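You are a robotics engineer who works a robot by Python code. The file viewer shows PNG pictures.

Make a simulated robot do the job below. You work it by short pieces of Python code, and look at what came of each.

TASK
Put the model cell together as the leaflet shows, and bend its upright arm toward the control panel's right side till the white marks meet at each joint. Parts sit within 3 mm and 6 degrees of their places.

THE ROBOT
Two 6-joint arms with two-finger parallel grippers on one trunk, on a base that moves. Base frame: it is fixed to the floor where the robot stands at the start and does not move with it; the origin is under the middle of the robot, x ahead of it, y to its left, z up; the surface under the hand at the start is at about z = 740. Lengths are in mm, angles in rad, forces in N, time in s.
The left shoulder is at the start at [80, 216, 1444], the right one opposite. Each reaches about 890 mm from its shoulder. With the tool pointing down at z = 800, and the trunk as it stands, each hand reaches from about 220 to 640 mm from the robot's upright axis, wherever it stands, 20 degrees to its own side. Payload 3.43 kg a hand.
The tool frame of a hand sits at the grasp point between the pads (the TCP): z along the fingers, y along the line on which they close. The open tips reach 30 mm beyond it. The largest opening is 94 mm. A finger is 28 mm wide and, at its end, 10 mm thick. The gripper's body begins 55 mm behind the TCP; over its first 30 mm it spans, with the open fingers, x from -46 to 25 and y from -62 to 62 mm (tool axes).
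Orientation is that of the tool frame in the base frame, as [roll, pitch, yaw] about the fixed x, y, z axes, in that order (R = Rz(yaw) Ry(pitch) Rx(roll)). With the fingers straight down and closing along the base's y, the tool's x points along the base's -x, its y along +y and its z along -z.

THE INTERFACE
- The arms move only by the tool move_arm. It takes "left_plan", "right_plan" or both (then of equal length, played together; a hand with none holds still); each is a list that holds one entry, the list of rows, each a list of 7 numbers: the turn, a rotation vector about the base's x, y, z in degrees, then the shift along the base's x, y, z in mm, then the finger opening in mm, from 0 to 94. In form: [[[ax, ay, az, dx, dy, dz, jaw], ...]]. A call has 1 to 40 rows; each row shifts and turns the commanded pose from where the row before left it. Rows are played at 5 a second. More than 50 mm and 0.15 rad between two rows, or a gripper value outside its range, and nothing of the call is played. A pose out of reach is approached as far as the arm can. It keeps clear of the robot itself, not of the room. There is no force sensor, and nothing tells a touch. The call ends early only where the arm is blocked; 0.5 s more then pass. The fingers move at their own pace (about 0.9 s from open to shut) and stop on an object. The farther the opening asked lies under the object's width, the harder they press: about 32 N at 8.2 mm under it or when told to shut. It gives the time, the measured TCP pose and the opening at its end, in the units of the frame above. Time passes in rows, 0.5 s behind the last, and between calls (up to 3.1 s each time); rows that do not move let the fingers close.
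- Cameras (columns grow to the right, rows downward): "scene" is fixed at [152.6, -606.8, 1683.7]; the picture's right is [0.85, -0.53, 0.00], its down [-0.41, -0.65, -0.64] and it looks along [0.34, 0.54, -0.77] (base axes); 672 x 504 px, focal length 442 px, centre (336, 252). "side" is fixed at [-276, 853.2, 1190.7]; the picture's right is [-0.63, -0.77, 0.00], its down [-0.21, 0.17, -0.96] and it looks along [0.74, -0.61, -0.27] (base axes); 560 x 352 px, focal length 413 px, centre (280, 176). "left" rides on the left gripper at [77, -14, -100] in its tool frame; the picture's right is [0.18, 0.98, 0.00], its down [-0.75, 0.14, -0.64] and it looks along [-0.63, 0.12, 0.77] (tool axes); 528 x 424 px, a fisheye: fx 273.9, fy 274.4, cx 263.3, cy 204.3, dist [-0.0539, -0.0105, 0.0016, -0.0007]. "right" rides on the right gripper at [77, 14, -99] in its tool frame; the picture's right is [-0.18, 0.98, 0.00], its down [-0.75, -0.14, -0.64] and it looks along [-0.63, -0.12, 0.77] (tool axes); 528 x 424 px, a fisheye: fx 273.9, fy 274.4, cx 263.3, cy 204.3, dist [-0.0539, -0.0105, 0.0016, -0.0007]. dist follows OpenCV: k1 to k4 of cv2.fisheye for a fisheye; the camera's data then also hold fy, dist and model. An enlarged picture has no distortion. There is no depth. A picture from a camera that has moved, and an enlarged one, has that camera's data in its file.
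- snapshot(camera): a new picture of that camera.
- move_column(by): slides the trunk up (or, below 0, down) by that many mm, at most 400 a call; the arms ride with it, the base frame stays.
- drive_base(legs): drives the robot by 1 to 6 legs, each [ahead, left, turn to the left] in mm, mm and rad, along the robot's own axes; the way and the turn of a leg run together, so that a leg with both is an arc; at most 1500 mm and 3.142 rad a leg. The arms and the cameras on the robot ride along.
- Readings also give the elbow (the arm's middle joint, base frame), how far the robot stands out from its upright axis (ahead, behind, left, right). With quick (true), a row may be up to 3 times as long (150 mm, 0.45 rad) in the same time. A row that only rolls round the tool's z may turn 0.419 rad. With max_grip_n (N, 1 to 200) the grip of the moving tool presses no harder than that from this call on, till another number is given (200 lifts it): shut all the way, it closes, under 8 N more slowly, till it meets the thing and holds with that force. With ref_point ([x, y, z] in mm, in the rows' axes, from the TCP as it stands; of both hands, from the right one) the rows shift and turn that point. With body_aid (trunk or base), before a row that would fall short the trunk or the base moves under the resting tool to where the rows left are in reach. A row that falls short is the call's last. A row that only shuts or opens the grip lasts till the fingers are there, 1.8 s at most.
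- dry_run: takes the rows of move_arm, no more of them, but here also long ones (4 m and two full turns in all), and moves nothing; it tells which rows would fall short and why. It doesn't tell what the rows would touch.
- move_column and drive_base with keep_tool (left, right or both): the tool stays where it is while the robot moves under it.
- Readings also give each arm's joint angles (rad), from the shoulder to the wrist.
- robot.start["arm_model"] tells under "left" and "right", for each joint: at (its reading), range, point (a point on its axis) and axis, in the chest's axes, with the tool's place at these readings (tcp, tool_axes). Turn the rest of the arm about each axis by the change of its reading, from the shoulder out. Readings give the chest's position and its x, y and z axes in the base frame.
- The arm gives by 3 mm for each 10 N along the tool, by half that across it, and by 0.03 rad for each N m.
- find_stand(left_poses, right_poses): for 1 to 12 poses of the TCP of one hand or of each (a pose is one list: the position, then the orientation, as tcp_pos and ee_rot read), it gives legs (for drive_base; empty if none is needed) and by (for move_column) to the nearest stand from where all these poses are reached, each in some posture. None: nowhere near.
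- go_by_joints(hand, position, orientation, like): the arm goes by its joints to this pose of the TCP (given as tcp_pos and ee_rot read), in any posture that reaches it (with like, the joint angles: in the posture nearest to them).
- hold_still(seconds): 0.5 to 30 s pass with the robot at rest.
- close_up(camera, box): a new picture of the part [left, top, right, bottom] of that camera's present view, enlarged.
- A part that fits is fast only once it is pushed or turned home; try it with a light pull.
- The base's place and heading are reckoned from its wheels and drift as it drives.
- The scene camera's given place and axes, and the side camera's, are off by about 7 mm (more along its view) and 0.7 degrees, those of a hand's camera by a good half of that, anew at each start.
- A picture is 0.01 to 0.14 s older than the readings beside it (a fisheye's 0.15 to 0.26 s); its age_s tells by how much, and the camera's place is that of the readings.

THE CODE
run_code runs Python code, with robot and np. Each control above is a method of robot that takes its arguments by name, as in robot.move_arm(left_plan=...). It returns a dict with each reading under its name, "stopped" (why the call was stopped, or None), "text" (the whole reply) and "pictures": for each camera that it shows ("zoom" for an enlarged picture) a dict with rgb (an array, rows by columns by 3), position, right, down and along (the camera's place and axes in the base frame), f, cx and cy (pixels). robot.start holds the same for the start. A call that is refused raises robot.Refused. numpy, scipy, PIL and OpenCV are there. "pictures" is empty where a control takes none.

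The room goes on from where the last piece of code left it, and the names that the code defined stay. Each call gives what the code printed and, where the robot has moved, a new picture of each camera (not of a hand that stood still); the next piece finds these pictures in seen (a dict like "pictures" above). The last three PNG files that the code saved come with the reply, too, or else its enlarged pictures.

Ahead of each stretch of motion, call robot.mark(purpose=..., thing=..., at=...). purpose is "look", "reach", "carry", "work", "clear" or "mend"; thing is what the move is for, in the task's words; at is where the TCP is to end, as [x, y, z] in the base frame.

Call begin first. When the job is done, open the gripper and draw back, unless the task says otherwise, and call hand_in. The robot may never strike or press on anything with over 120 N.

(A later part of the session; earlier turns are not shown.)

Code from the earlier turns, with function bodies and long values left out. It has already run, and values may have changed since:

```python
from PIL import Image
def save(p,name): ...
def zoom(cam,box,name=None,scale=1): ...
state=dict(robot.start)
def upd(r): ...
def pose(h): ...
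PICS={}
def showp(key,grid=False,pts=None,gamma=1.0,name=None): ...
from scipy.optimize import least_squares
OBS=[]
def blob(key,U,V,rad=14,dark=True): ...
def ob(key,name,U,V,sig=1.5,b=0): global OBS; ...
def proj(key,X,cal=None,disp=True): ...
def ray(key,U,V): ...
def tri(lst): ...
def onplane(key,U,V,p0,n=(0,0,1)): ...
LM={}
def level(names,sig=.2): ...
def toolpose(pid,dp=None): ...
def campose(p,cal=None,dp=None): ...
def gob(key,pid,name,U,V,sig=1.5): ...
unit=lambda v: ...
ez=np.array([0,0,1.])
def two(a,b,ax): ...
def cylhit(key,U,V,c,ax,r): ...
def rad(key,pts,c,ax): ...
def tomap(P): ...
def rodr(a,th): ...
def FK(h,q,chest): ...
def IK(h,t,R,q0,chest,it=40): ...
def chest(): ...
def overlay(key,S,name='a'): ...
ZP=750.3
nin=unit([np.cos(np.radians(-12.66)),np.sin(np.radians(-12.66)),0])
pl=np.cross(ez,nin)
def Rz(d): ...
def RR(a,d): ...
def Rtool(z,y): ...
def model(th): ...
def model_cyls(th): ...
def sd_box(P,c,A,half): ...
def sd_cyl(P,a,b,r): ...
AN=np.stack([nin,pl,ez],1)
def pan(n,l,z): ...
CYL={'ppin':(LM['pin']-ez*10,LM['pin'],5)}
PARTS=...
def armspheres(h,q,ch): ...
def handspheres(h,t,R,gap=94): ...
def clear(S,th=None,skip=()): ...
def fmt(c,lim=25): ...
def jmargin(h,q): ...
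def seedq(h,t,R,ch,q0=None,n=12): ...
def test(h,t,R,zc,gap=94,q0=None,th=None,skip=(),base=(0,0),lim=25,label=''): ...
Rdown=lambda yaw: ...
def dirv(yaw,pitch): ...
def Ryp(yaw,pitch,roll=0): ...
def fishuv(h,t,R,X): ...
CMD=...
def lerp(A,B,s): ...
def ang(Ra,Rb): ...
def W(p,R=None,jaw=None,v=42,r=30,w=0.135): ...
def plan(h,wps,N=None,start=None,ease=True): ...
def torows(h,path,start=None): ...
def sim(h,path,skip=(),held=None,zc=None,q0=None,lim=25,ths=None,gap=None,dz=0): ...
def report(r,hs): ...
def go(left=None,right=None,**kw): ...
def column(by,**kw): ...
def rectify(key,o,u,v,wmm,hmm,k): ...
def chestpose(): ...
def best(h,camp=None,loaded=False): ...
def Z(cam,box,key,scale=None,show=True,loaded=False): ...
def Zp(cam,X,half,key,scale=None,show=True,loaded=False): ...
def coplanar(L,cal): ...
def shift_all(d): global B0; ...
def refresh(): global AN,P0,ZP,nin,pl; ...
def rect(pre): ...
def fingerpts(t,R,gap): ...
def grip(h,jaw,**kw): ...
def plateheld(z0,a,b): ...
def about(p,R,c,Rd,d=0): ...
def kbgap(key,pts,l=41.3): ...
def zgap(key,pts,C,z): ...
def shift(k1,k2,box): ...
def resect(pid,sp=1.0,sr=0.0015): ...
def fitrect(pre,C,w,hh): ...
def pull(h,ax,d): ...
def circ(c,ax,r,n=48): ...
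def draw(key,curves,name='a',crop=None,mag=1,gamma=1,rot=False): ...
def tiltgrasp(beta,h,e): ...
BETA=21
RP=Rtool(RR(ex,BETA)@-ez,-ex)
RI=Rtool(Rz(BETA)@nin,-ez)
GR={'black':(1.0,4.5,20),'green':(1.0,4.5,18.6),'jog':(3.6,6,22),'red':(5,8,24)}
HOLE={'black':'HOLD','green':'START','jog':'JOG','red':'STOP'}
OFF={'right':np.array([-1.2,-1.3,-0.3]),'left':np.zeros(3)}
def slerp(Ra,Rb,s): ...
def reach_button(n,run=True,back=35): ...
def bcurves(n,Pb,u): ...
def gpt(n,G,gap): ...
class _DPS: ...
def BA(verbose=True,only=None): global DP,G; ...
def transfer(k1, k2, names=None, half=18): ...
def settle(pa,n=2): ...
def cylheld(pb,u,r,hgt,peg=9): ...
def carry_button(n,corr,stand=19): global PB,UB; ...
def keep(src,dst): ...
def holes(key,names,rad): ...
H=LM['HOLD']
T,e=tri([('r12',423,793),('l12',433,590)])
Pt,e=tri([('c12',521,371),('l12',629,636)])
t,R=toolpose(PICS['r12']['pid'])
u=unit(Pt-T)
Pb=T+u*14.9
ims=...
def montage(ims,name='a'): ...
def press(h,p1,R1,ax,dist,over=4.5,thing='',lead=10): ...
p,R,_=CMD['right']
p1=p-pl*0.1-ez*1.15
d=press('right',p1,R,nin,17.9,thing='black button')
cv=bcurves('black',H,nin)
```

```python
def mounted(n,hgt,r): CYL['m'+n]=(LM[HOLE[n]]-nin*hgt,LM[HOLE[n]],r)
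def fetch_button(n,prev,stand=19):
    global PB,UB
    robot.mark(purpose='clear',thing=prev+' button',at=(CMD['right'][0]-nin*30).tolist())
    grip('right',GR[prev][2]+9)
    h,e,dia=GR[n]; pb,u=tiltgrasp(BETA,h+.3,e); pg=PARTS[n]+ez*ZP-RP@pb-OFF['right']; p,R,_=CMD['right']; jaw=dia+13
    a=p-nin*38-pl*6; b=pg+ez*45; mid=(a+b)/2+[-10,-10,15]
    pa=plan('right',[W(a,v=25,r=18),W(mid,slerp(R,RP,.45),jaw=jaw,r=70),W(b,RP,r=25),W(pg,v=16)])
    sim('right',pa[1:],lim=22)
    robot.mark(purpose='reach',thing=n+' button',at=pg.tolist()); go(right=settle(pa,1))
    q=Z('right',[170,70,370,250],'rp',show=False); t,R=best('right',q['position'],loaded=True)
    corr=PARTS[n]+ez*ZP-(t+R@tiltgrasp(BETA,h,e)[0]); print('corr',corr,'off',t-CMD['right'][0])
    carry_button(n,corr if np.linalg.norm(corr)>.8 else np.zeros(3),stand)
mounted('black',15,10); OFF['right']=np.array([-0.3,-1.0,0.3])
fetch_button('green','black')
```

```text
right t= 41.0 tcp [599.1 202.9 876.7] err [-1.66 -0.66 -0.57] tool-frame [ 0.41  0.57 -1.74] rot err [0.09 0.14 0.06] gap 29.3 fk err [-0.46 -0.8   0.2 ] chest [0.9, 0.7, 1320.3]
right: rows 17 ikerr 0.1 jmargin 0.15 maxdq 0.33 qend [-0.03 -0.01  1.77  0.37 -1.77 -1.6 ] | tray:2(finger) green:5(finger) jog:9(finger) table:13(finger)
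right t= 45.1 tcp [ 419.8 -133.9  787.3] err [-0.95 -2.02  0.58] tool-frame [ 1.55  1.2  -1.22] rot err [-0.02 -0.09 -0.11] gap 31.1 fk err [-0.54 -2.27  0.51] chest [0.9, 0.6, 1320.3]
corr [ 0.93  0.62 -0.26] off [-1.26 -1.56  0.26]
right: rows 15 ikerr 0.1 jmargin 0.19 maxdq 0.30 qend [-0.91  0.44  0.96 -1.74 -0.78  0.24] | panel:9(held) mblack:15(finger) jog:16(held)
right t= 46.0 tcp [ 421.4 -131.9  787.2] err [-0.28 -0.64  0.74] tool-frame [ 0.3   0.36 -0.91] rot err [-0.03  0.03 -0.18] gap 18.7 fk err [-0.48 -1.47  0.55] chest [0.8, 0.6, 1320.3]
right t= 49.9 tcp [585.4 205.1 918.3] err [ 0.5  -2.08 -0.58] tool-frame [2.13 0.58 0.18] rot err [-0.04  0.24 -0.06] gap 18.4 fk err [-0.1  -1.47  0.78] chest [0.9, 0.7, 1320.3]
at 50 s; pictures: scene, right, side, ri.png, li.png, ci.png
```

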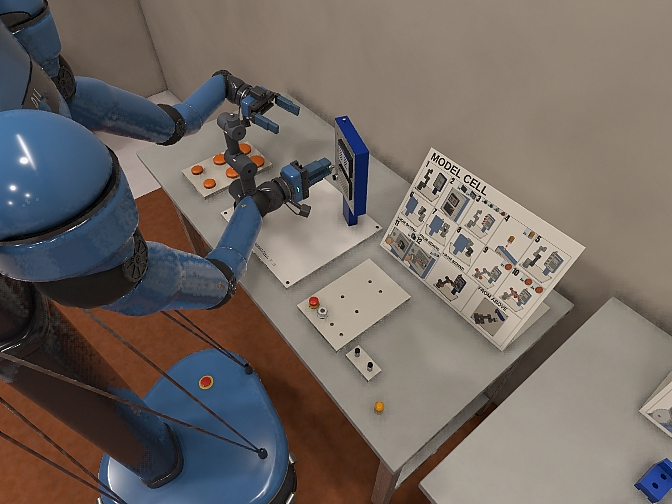

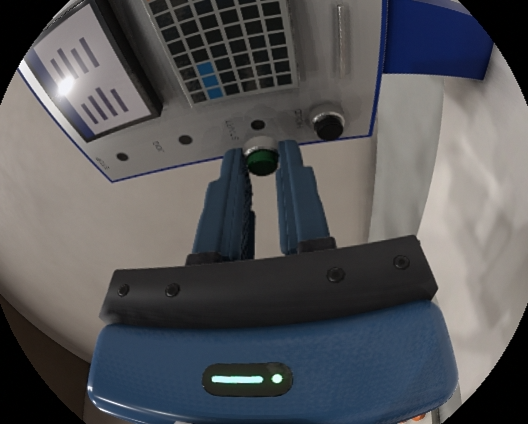

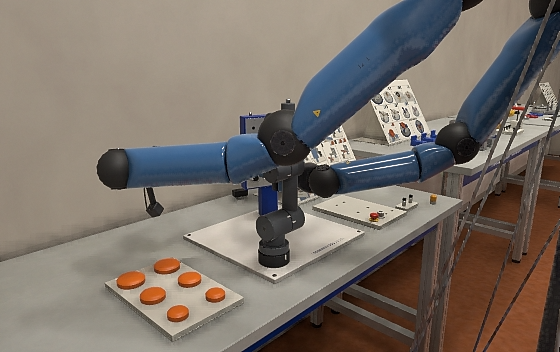

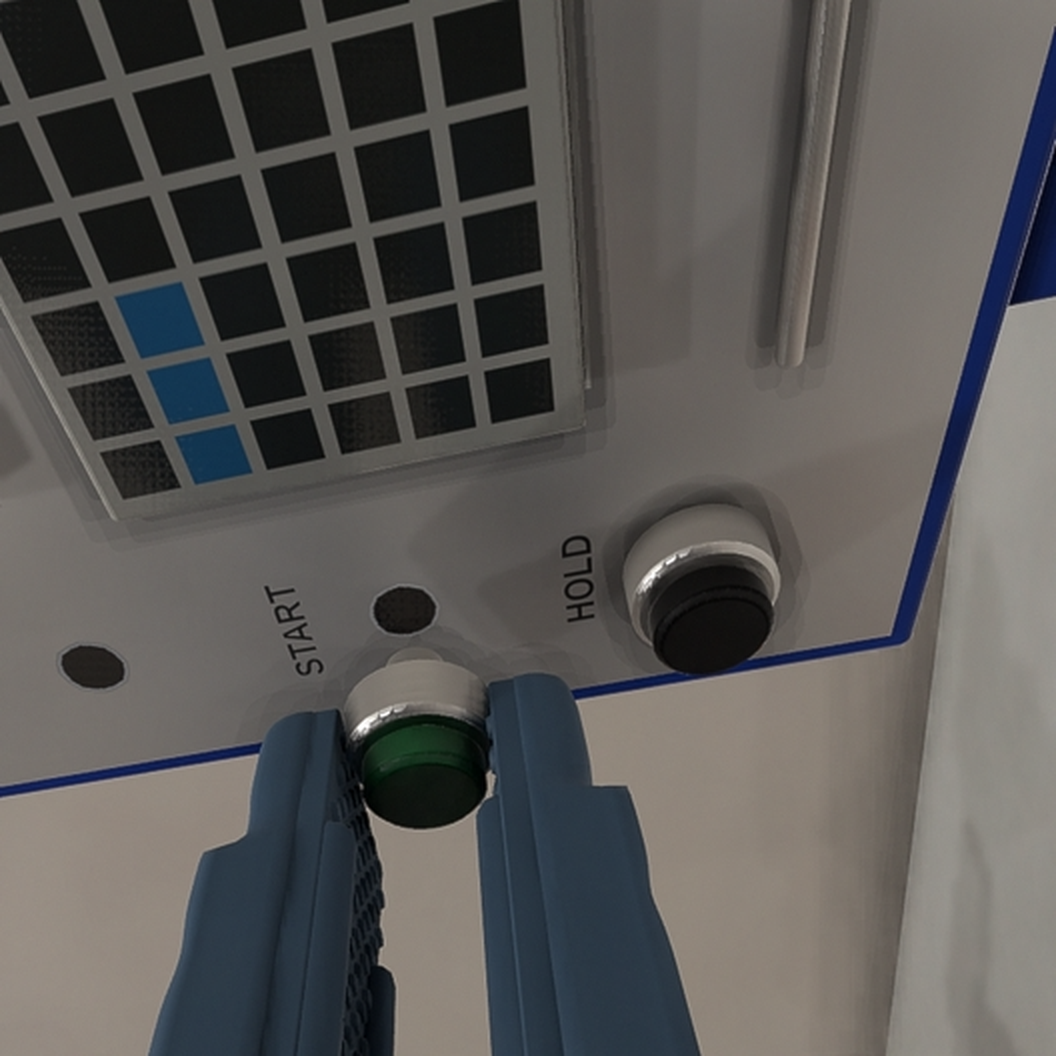

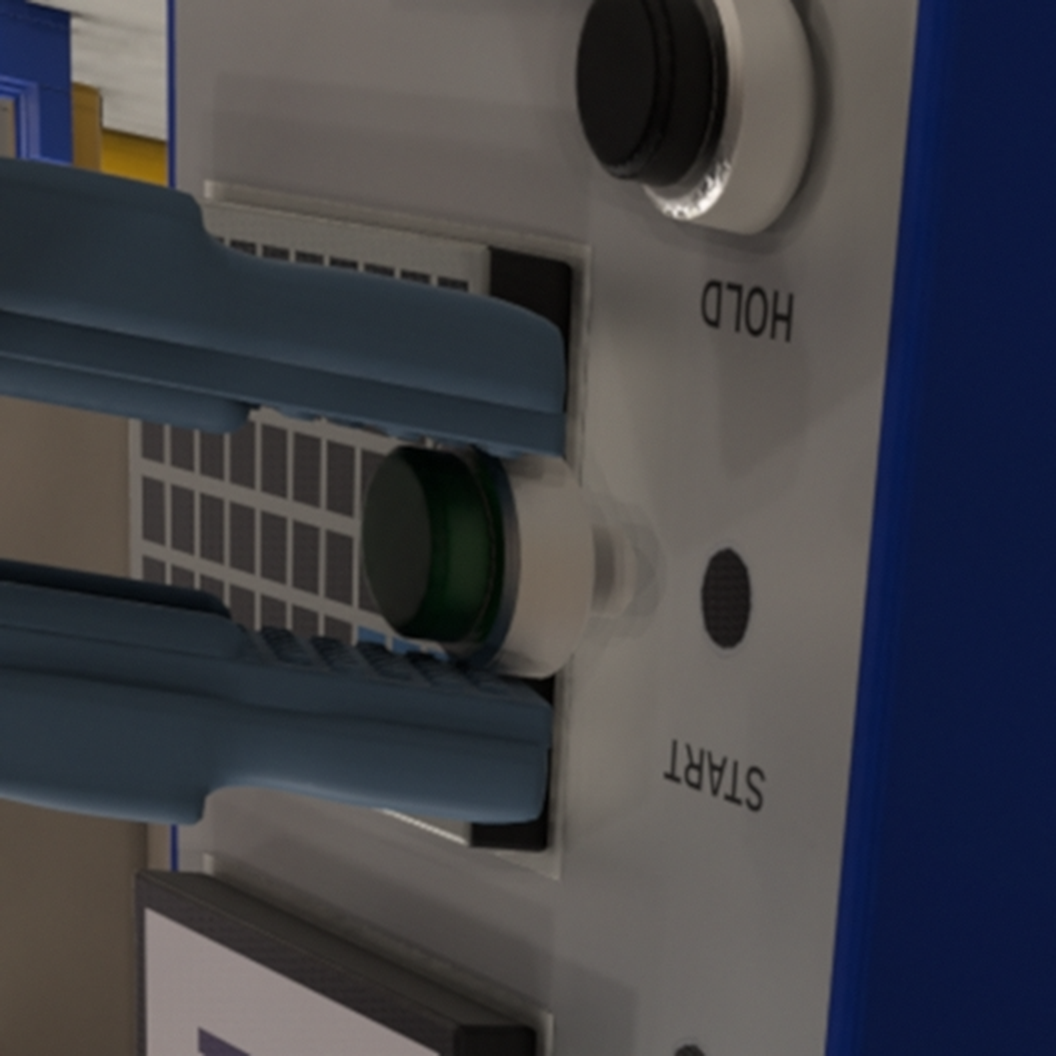

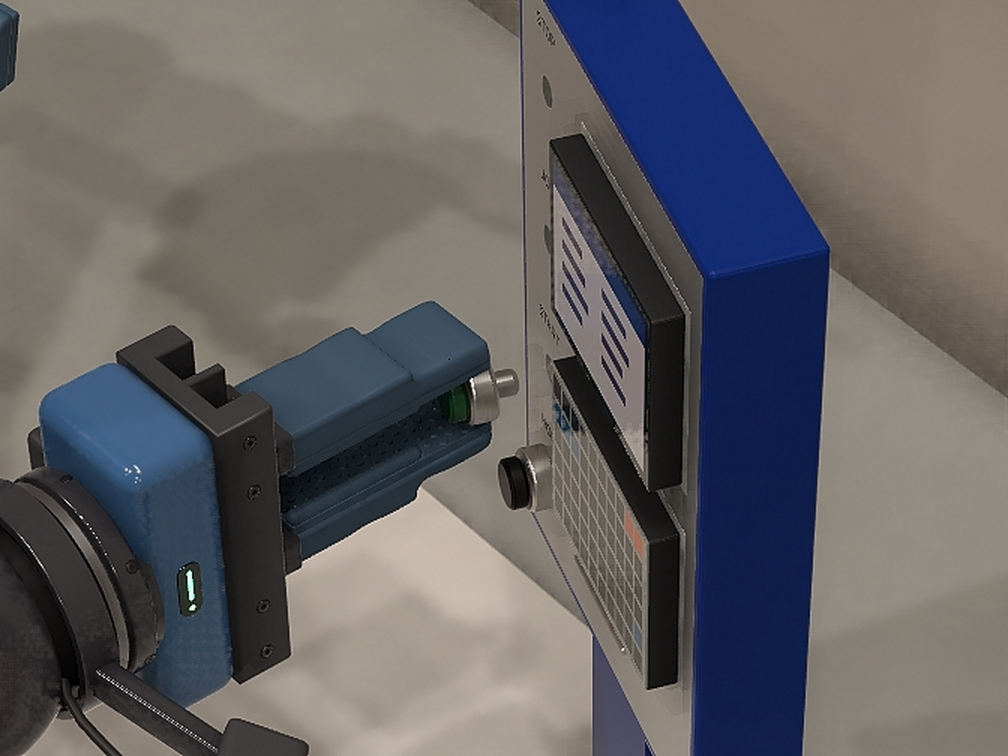

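```python
def measure_button(n,tag,rtop,ltop,cpeg,hgt,rh,lh):
    r,l,c=keep('ri','r'+tag),keep('li','l'+tag),keep('ci','c'+tag)
    holes(r,rh,44); holes(l,lh,60); H=LM[HOLE[n]]
    T,e=tri([(r,*rtop),(l,*ltop)]); t,R=toolpose(PICS[r]['pid'])
    print('top',(T-H)@AN,e,'base from top',(T+nin*hgt-H)@AN,'base by kinematics',(t+R@PB-H)@AN)
    print('peg tip seen by scene at that height',(onplane(c,*cpeg,T[2])-H)@AN)
    return (T+nin*hgt-H)@AN
o=measure_button('green','15',(424,795),(396,540),(517,381),14.2,['START','JOG'],['START'])
```

```text
r15 START pred 409 612 found 404.5 610.8
r15 JOG pred 97 669 found 93.1 667.2
resect right10 [-0.19  0.26 -0.5 ] [-0.  0.  0.] rms 0.15
l15 START pred 728 605 found 726.5 598.9
resect left8 [0.13 0.07 0.43] [-0.02 -0.01  0.01] rms 0.07
top [-33.82  -1.4   -0.81] [0.13 0.13] base from top [-19.62  -1.4   -0.81] base by kinematics [-18.7   -0.29  -0.77]
peg tip seen by scene at that height [-10.86  -1.2   -0.81]
at 50 s; pictures: none, as the robot has not moved
```

```python
def seat_button(n,o,hgt):
    p,R,_=CMD['right']; p1=p-pl*o[1]-ez*o[2]; H=LM[HOLE[n]]
    d=press('right',p1,R,nin,-o[0],thing=n+' button')
    if d>-2.5: pull('right',nin,6.3)
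    Zp('scene',H-nin*15,56,'c14',show=False); Zp('left',H-nin*15,32,'l14',show=False)
    cv=bcurves(n,H,nin)
    montage([draw('c14',cv,None,crop=(430,310,610,440),mag=3),draw('l14',cv,None,crop=(450,400,850,800),mag=1.3,gamma=.7)])
seat_button('green',[-19.5,-1.1,-0.8],14.2)
```

```text
right t= 51.4 tcp [603.5 202.8 918.5] err [-5.07 -0.23 -1.18] tool-frame [-0.52  1.18 -5.05] rot err [-0.15  0.22  0.  ] gap 18.4 fk err [-3.54 -1.56 -0.81] chest [-2.0, 0.6, 1320.3]
give along axis -4.9 travel 18.2 of 19.5
right t= 52.1 tcp [603.5 202.8 918.5] err [ 1.08 -1.6  -1.18] tool-frame [1.74 1.18 0.83] rot err [-0.04  0.24 -0.06] gap 18.4 fk err [-1.02 -1.4   1.26] chest [1.0, -0.6, 1321.4]
moved in pull 0.0
at 52 s; pictures: scene, right, side, a.png
```

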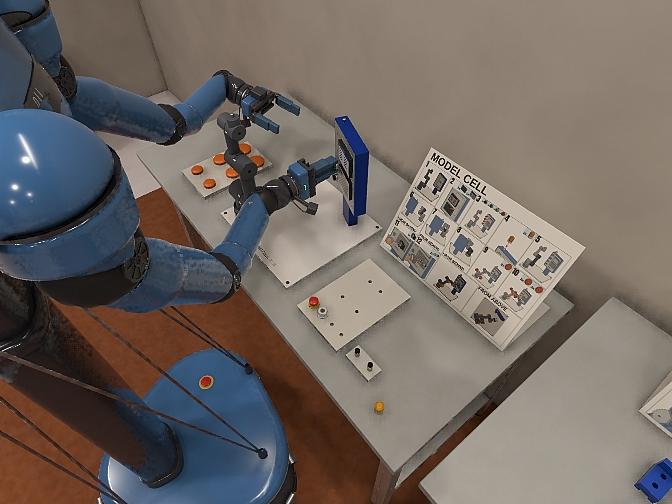

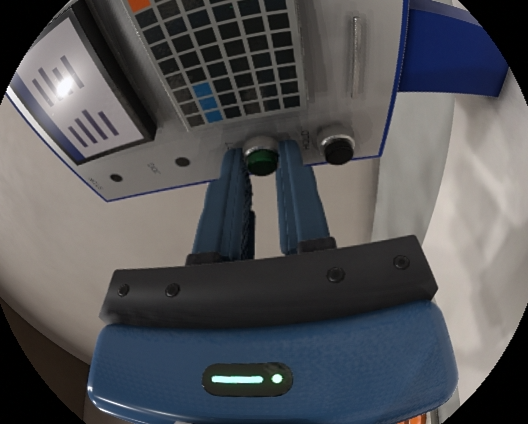

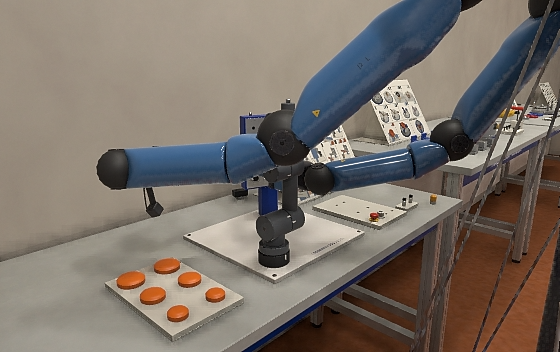

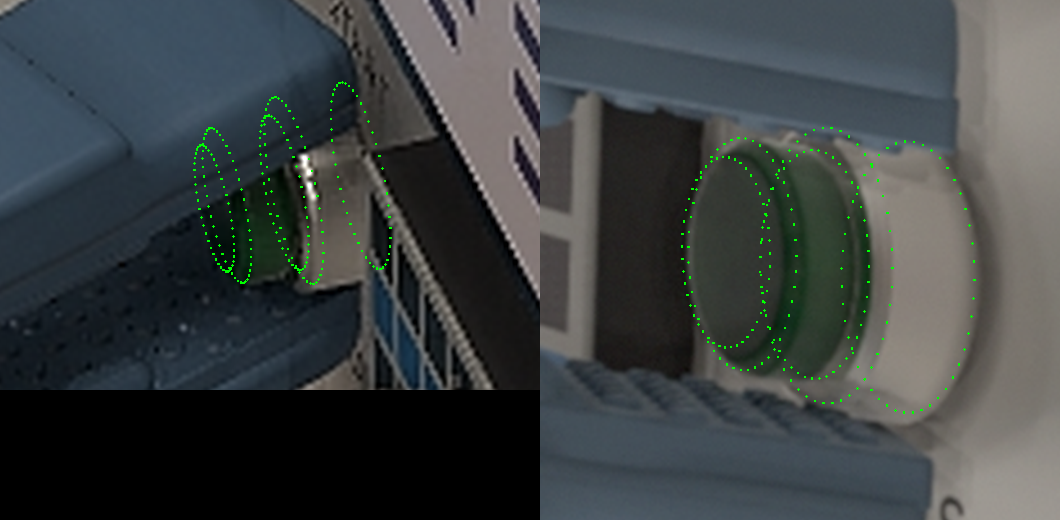

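```python
mounted('green',15,10); OFF['right']=np.array([-0.5,-1.2,0.1])
fetch_button('jog','green')
```

```text
right t= 53.1 tcp [600.2 202.6 919.9] err [-2.22 -1.8   0.22] tool-frame [ 1.46 -0.22 -2.46] rot err [-0.04  0.24  0.  ] gap 27.3 fk err [-1.73 -0.92  0.99] chest [0.9, -0.2, 1320.2]
right: rows 17 ikerr 0.1 jmargin 0.17 maxdq 0.30 qend [-0.13 -0.02  1.78  0.37 -1.75 -1.5 ] | jog:3(finger) tray:5(finger) red:11(finger) table:16(finger)
right t= 57.3 tcp [415.5 -99.3 789.7] err [-1.12 -1.83  0.18] tool-frame [ 1.5   1.35 -0.77] rot err [-0.21  0.06 -0.16] gap 35.3 fk err [-1.47 -2.13 -0.15] chest [0.9, -0.3, 1320.2]
corr [ 0.47  0.55 -0.29] off [-0.95 -1.59  0.11]
right: rows 15 ikerr 0.1 jmargin 0.20 maxdq 0.26 qend [-0.92  0.4   1.17 -1.56 -0.77 -0.01] | panel:9(held) red:16(held) mgreen:20(finger) el:23(wrist)
right t= 58.0 tcp [ 415.5 -100.   789.9] err [-1.12 -2.53  0.38] tool-frame [ 2.07  1.44 -1.2 ] rot err [-0.21  0.06 -0.16] gap 20.7 fk err [-1.02 -1.59  0.57] chest [0.6, -0.3, 1320.3]
right t= 61.9 tcp [582.4 207.3 966.7] err [0.24 0.82 0.72] tool-frame [-0.78 -0.72  0.36] rot err [-0.12  0.05 -0.23] gap 20.7 fk err [-0.92 -0.08  1.23] chest [1.0, -0.2, 1320.2]
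at 62 s; pictures: scene, right, side, ri.png, li.png, ci.png
```

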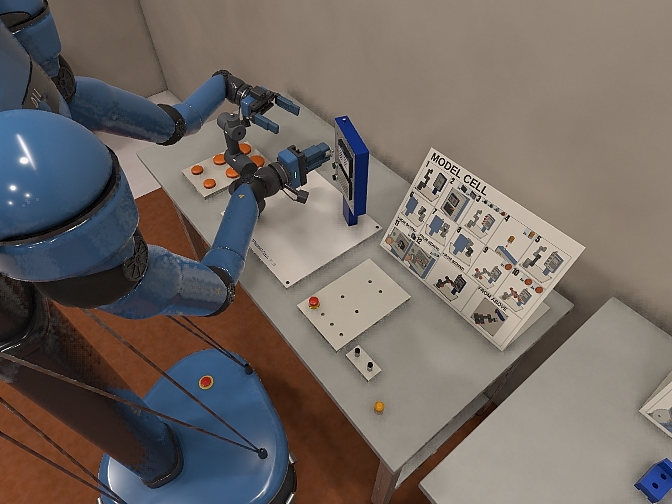

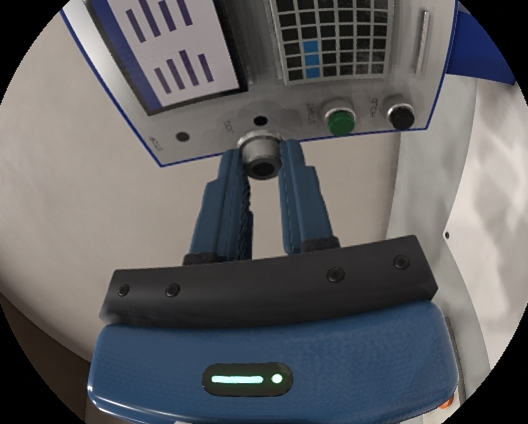

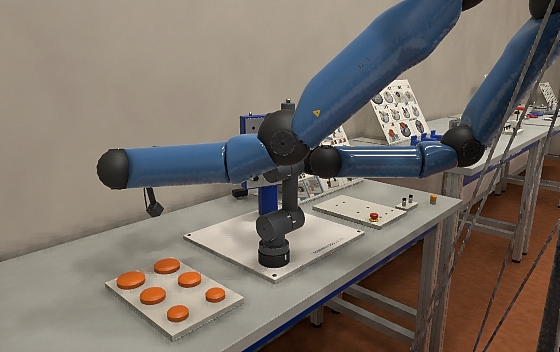

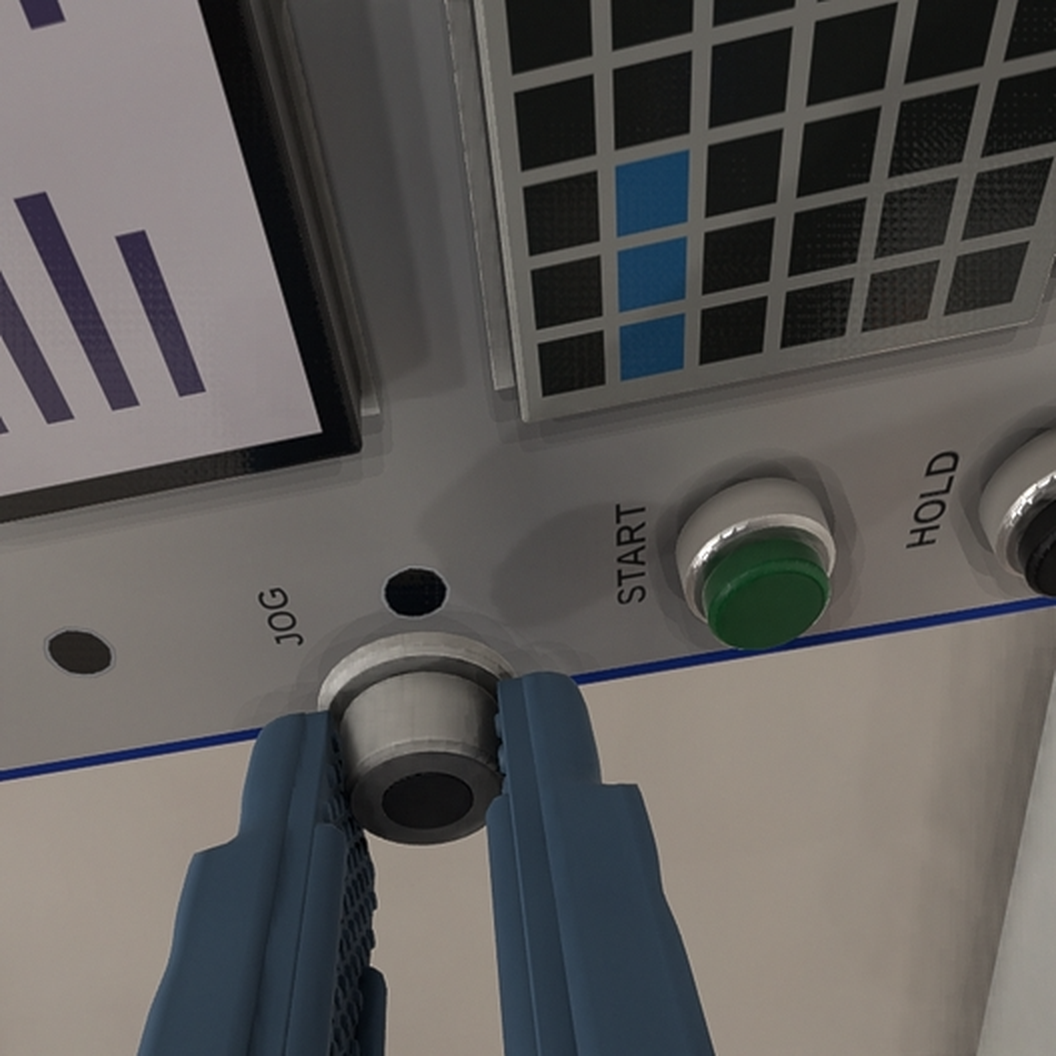

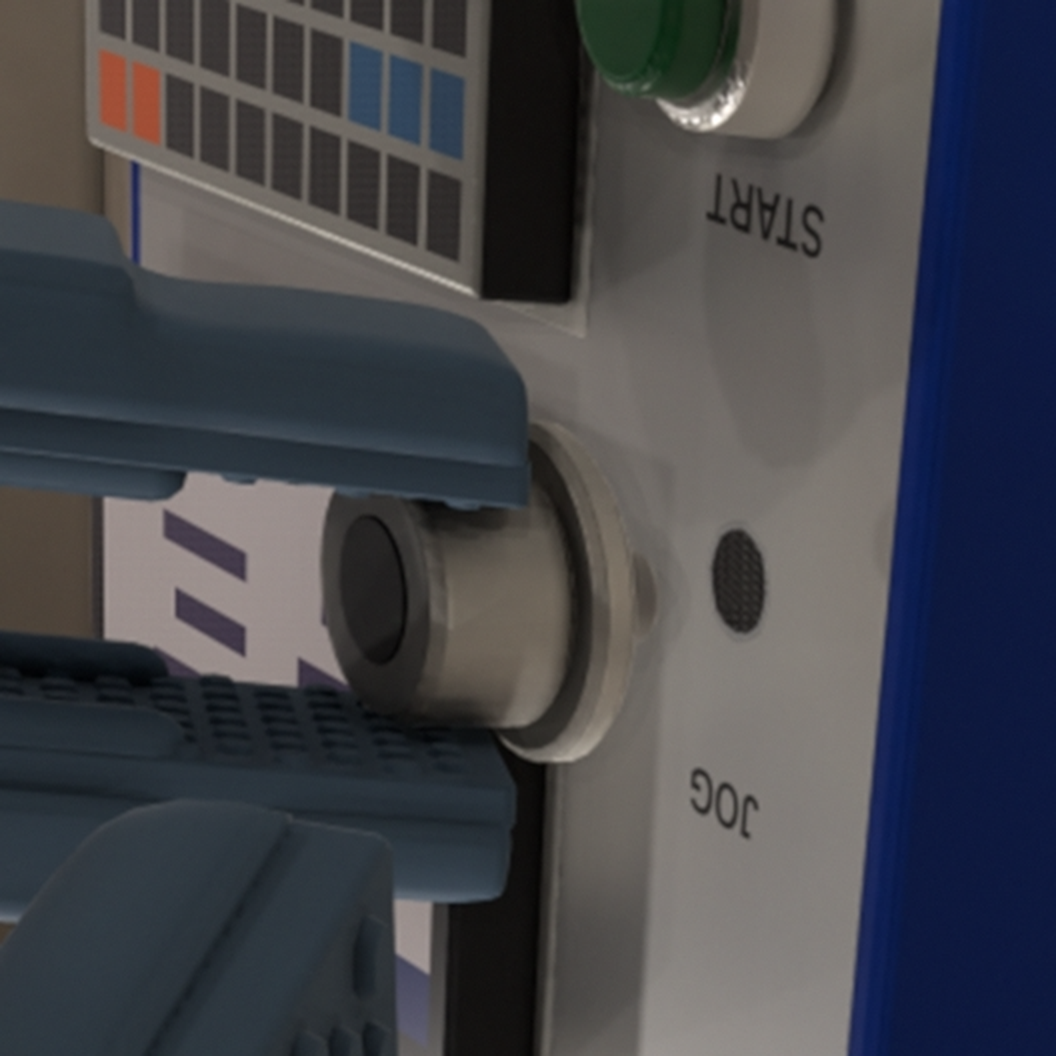

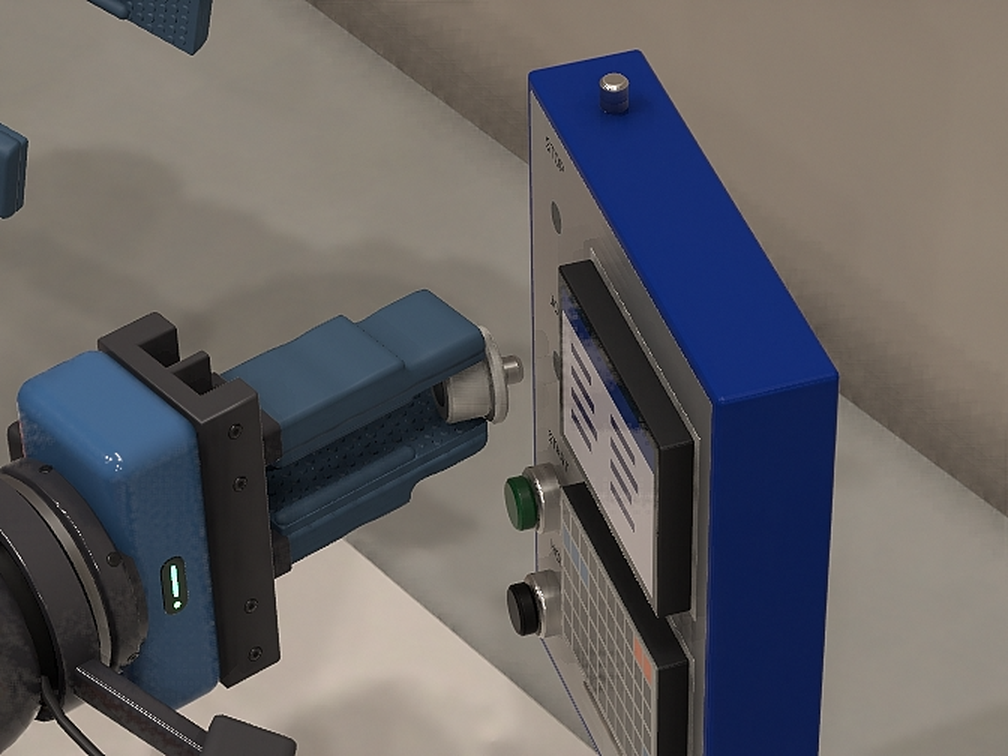

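```python
o=measure_button('jog','16',(427,800),(372,589),(522,368),17.2,['JOG','STOP'],['JOG'])
assert np.abs(o[1:]).max()<2.5 and -22<o[0]<-16
seat_button('jog',o,17.2)
```

```text
r16 JOG pred 411 591 found 415.4 592.8
r16 STOP pred 76 651 found 80.0 652.6
resect right12 [ 0.01 -0.35  0.5 ] [-0.   -0.01 -0.  ] rms 0.12
l16 JOG pred 739 583 found 738.7 581.3
resect left10 [0.05 0.05 0.14] [-0.01 -0.    0.  ] rms 0.02
top [-35.78   1.36   0.92] [0.04 0.04] base from top [-18.58   1.36   0.92] base by kinematics [-19.09   1.44   0.93]
peg tip seen by scene at that height [-10.32   1.61   0.92]
right t= 63.3 tcp [600.1 200.7 966.9] err [-4.29  0.57  1.84] tool-frame [-1.2  -1.84 -4.16] rot err [-0.22 -0.08 -0.23] gap 20.7 fk err [-2.49 -0.15  0.92] chest [-1.8, 0.4, 1320.8]
give along axis -4.3 travel 18.7 of 18.6
right t= 63.9 tcp [600.1 200.7 966.9] err [ 1.86 -0.8   1.84] tool-frame [ 1.06 -1.84  1.72] rot err [-0.11 -0.06 -0.23] gap 20.7 fk err [ 0.68 -1.22  1.07] chest [1.3, 1.5, 1319.5]
moved in pull 0.0
at 64 s; pictures: scene, right, side, a.png
```

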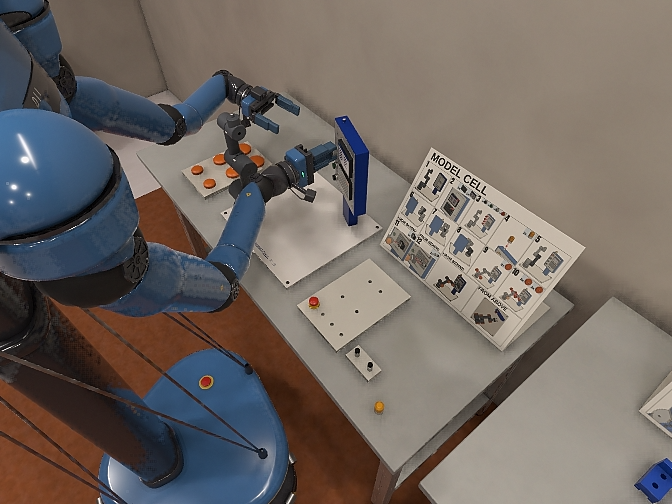

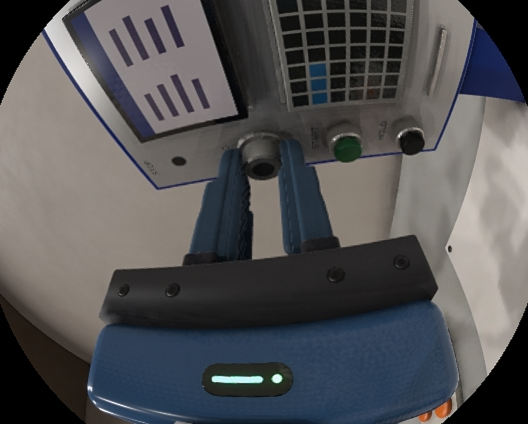

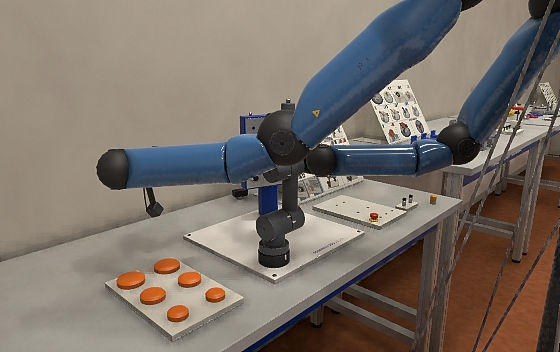

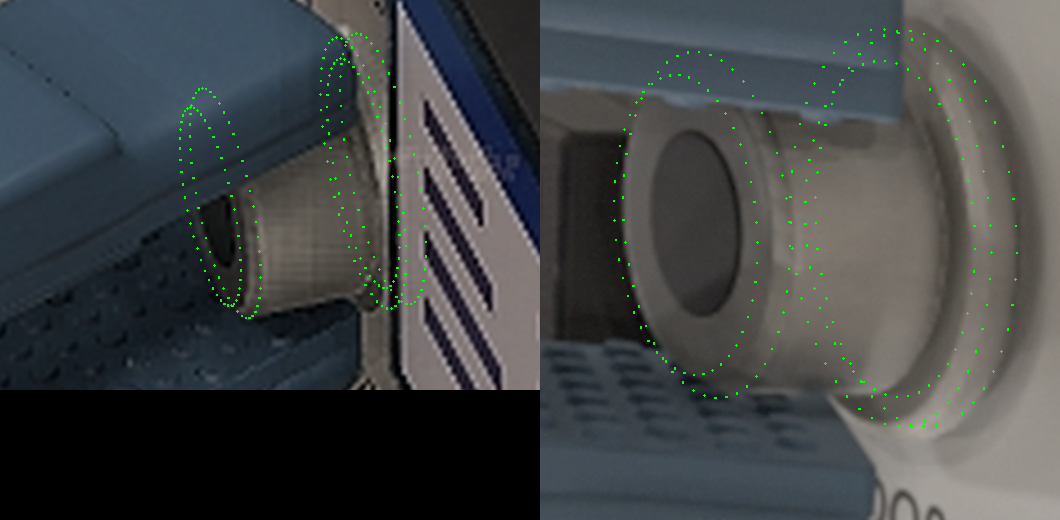

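```python
mounted('jog',17.5,13); OFF['right']=np.array([-0.7,-1.2,0.3])
fetch_button('red','jog')
```

```text
right t= 64.7 tcp [597.9 199.4 964.5] err [-0.34 -2.1  -0.56] tool-frame [ 2.02  0.56 -0.65] rot err [-0.11 -0.06 -0.23] gap 31.5 fk err [-1.23 -1.49  0.24] chest [0.4, 0.3, 1320.7]
right: rows 17 ikerr 0.1 jmargin 0.20 maxdq 0.26 qend [-0.23 -0.01  1.78  0.37 -1.71 -1.41] | red:4(finger) tray:6(finger) table:17(finger)
right t= 68.7 tcp [412.8 -66.4 788.9] err [ 0.57 -2.35 -1.82] tool-frame [ 2.89 -0.27  0.84] rot err [-0.12 -0.21  0.08] gap 37.5 fk err [ 0.04 -2.27  0.39] chest [0.6, 0.4, 1320.7]
corr [-0.62  0.91  0.74] off [-0.23 -2.   -0.73]
right: rows 15 ikerr 0.1 jmargin 0.23 maxdq 0.22 qend [-0.92  0.39  1.35 -1.4  -0.79 -0.24] | panel:9(held) mjog:19(finger) scm:24(held)
right t= 70.1 tcp [413.8 -64.3 791.7] err [ 2.19 -1.16  0.24] tool-frame [ 1.25 -2.03 -0.73] rot err [-0.1  -0.32  0.04] gap 22.5 fk err [ 0.56 -1.37  1.06] chest [0.3, 0.4, 1320.8]
right t= 74.0 tcp [ 581.2  204.2 1014.8] err [ 0.59 -0.62 -1.87] tool-frame [0.7  1.87 0.49] rot err [-0.02  0.12 -0.29] gap 22.5 fk err [-0.22 -1.88 -0.63] chest [0.5, 0.5, 1320.7]
at 74 s; pictures: scene, right, side, ri.png, li.png, ci.png
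```

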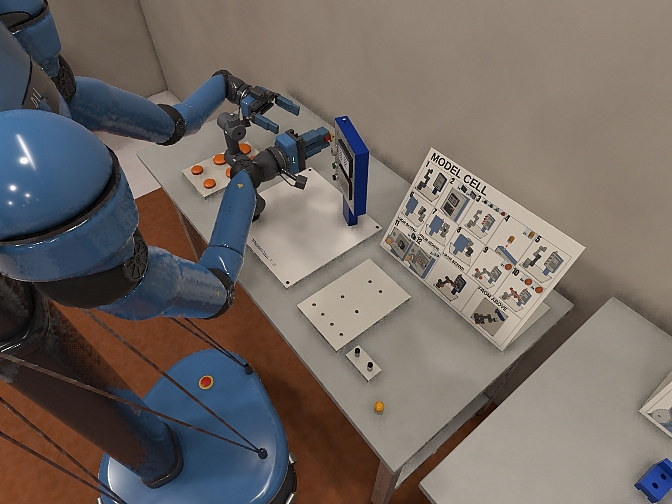

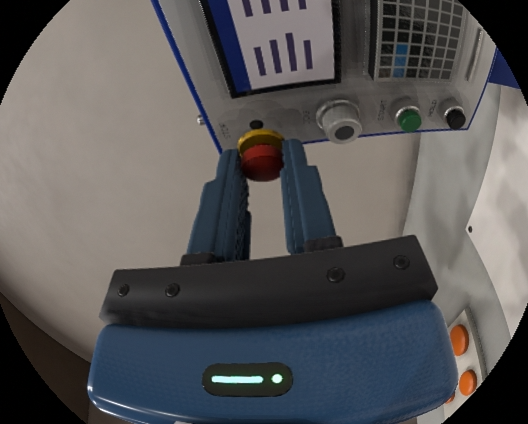

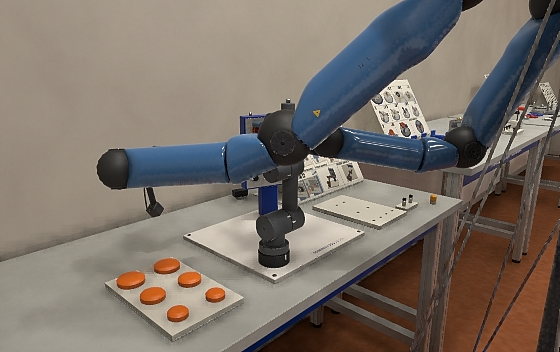

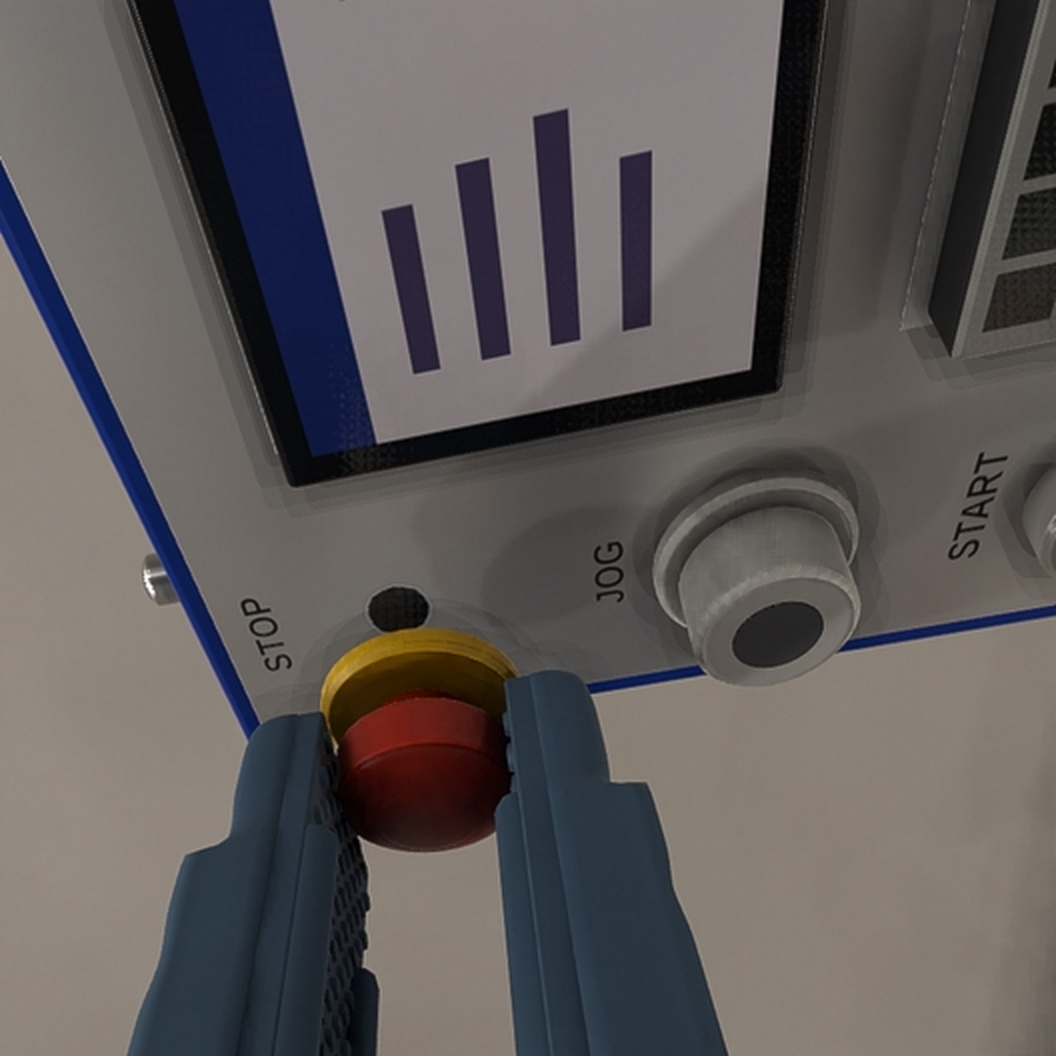

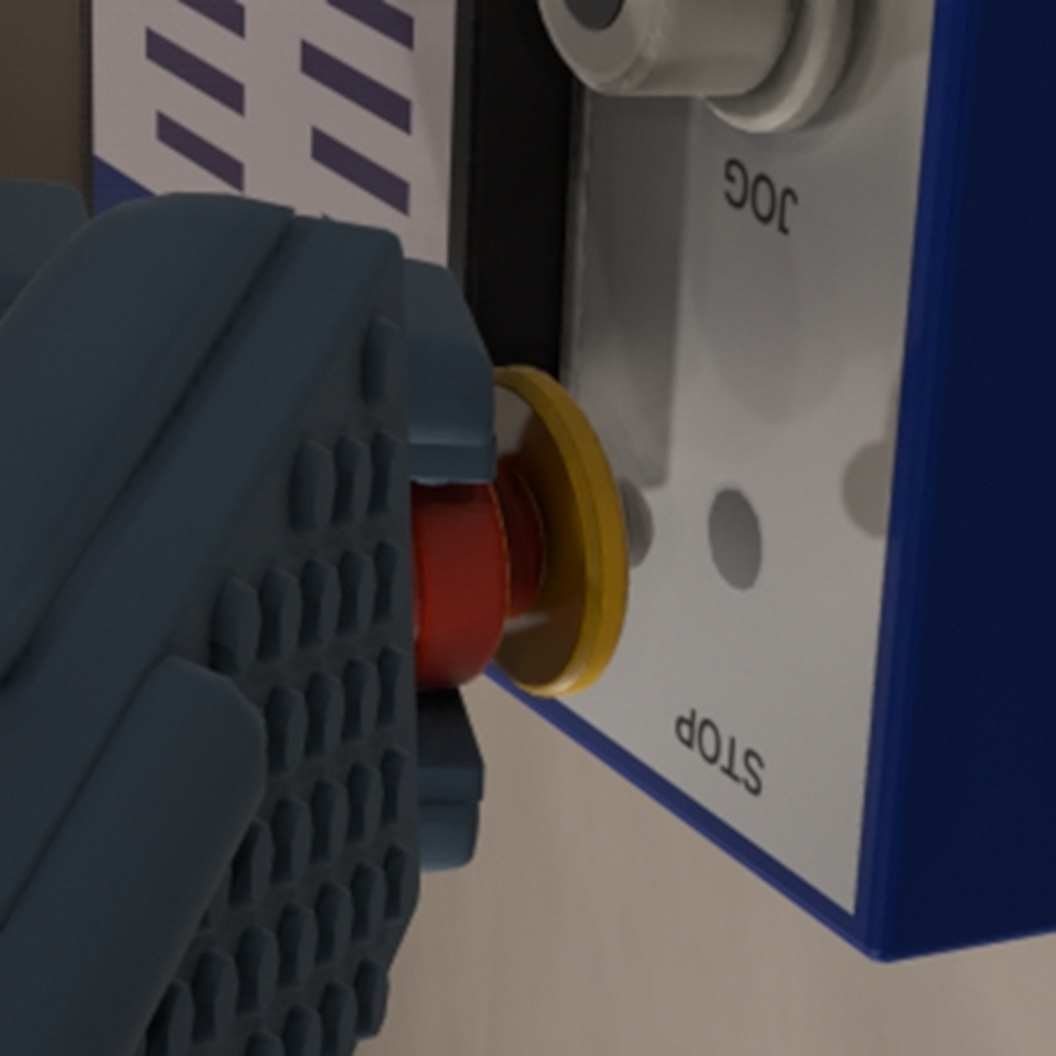

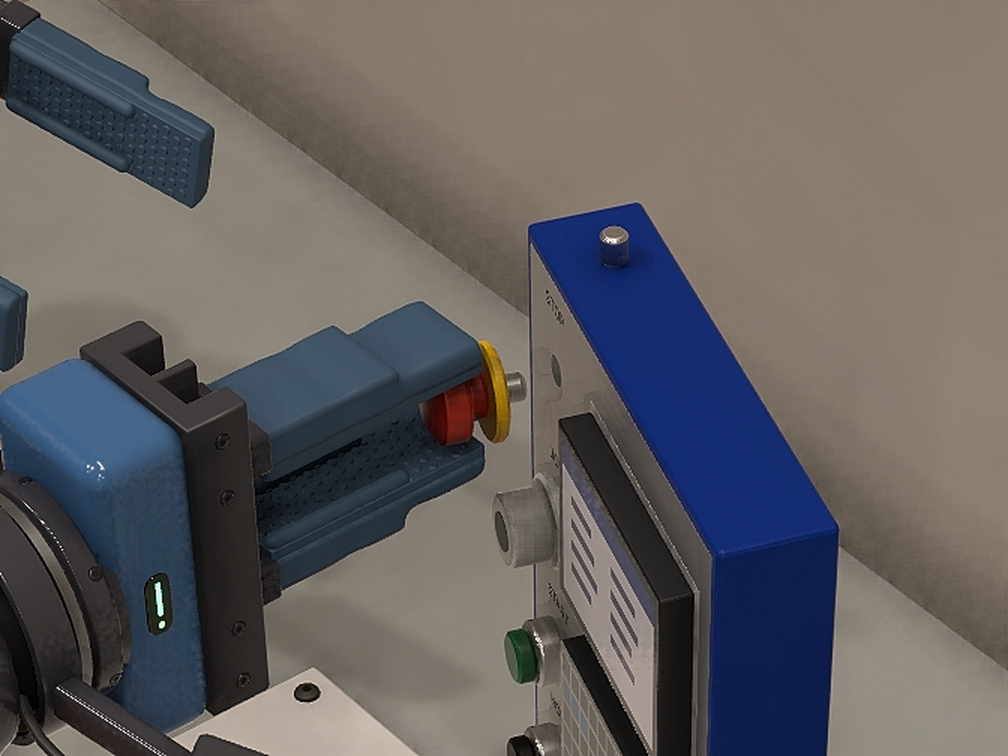

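```python
keep('ri','r17');keep('li','l17');keep('ci','c17'); H=LM['STOP']
ob('r17','STOP',398,608,1.5); LM['jog_m']=LM['JOG']-nin*17.2; ob('r17','jog_m',778,634,3); resect(PICS['r17']['pid'],sp=.8); OBS[:]=[o for o in OBS if o[1]!='jog_m']
holes('l17',['STOP'],60)
def fitcirc(obs,c0,ax,r0,fixr=False,sig_c=5,freeax=False):
    e1=unit(np.cross(ax,[.3,.5,.81])); e2=np.cross(ax,e1)
    def f(x):
        a=unit(ax+x[4]*e1+x[5]*e2); res=[]
        for k,pts in obs.items():
            uv=proj(k,circ(x[:3],a,x[3],720))
            for q in pts:
                d=np.linalg.norm(uv-q,axis=1); i=min(d.argmin(),718); tt=unit(uv[i+1]-uv[i]); res.append((tt[0]*(q[1]-uv[i][1])-tt[1]*(q[0]-uv[i][0]))/1.5)
        return np.r_[res,(x[:3]-c0)/sig_c,(x[3]-r0)/(.02 if fixr else 1),x[4:]/(.1 if freeax else .001)]
    s=least_squares(f,np.r_[c0,r0,0,0],x_scale=[1,1,1,1,.05,.05],diff_step=None); print('circle r',round(s.x[3],2),'rms',np.sqrt(np.mean(s.fun[:-6]**2)).round(2),'sd',np.sqrt(np.diag(np.linalg.pinv(s.jac.T@s.jac)))[:3])
    return s.x[:3],unit(ax+s.x[4]*e1+s.x[5]*e2),s.x[3]
t,R=toolpose(PICS['r17']['pid']); c0=t+R@PB; print('kin',(c0-H)@AN)
c,a_,r_=fitcirc({'r17':[(322,700),(345,657),(385,634),(420,628),(470,637),(510,665)],'l17':[(535,368),(580,410),(615,475),(629,560),(620,630),(590,685)],'c17':[(490,343),(503,365),(510,400),(508,430)]},c0,nin,13.5)
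o=(c-H)@AN; print(o,'peg tip by scene',(onplane('c17',525,386,c[2])-H)@AN)
cv=bcurves('red',c+nin*.3,nin)+[circ(c+nin*8,nin,3.6)]
montage([draw('r17',cv,None,crop=(300,560,540,860),mag=2,gamma=.6),draw('l17',cv,None,crop=(400,350,780,720),mag=1.6,gamma=.6),draw('c17',cv,None,crop=(410,330,580,460),mag=4,gamma=.7)])
```

```text
resect right14 [-0.06  0.02 -0.32] [-0.  0.  0.] rms 0.12
l17 STOP pred 736 540 found 735.4 537.7
resect left12 [0.05 0.07 0.13] [-0.01 -0.    0.  ] rms 0.02
kin [-18.4    0.45  -2.11]
circle r 13.6 rms 1.21 sd [0.1  0.11 0.08]
[-18.48  -0.11  -2.06] peg tip by scene [-9.56 -1.01 -2.06]
at 74 s; pictures: a.png
```

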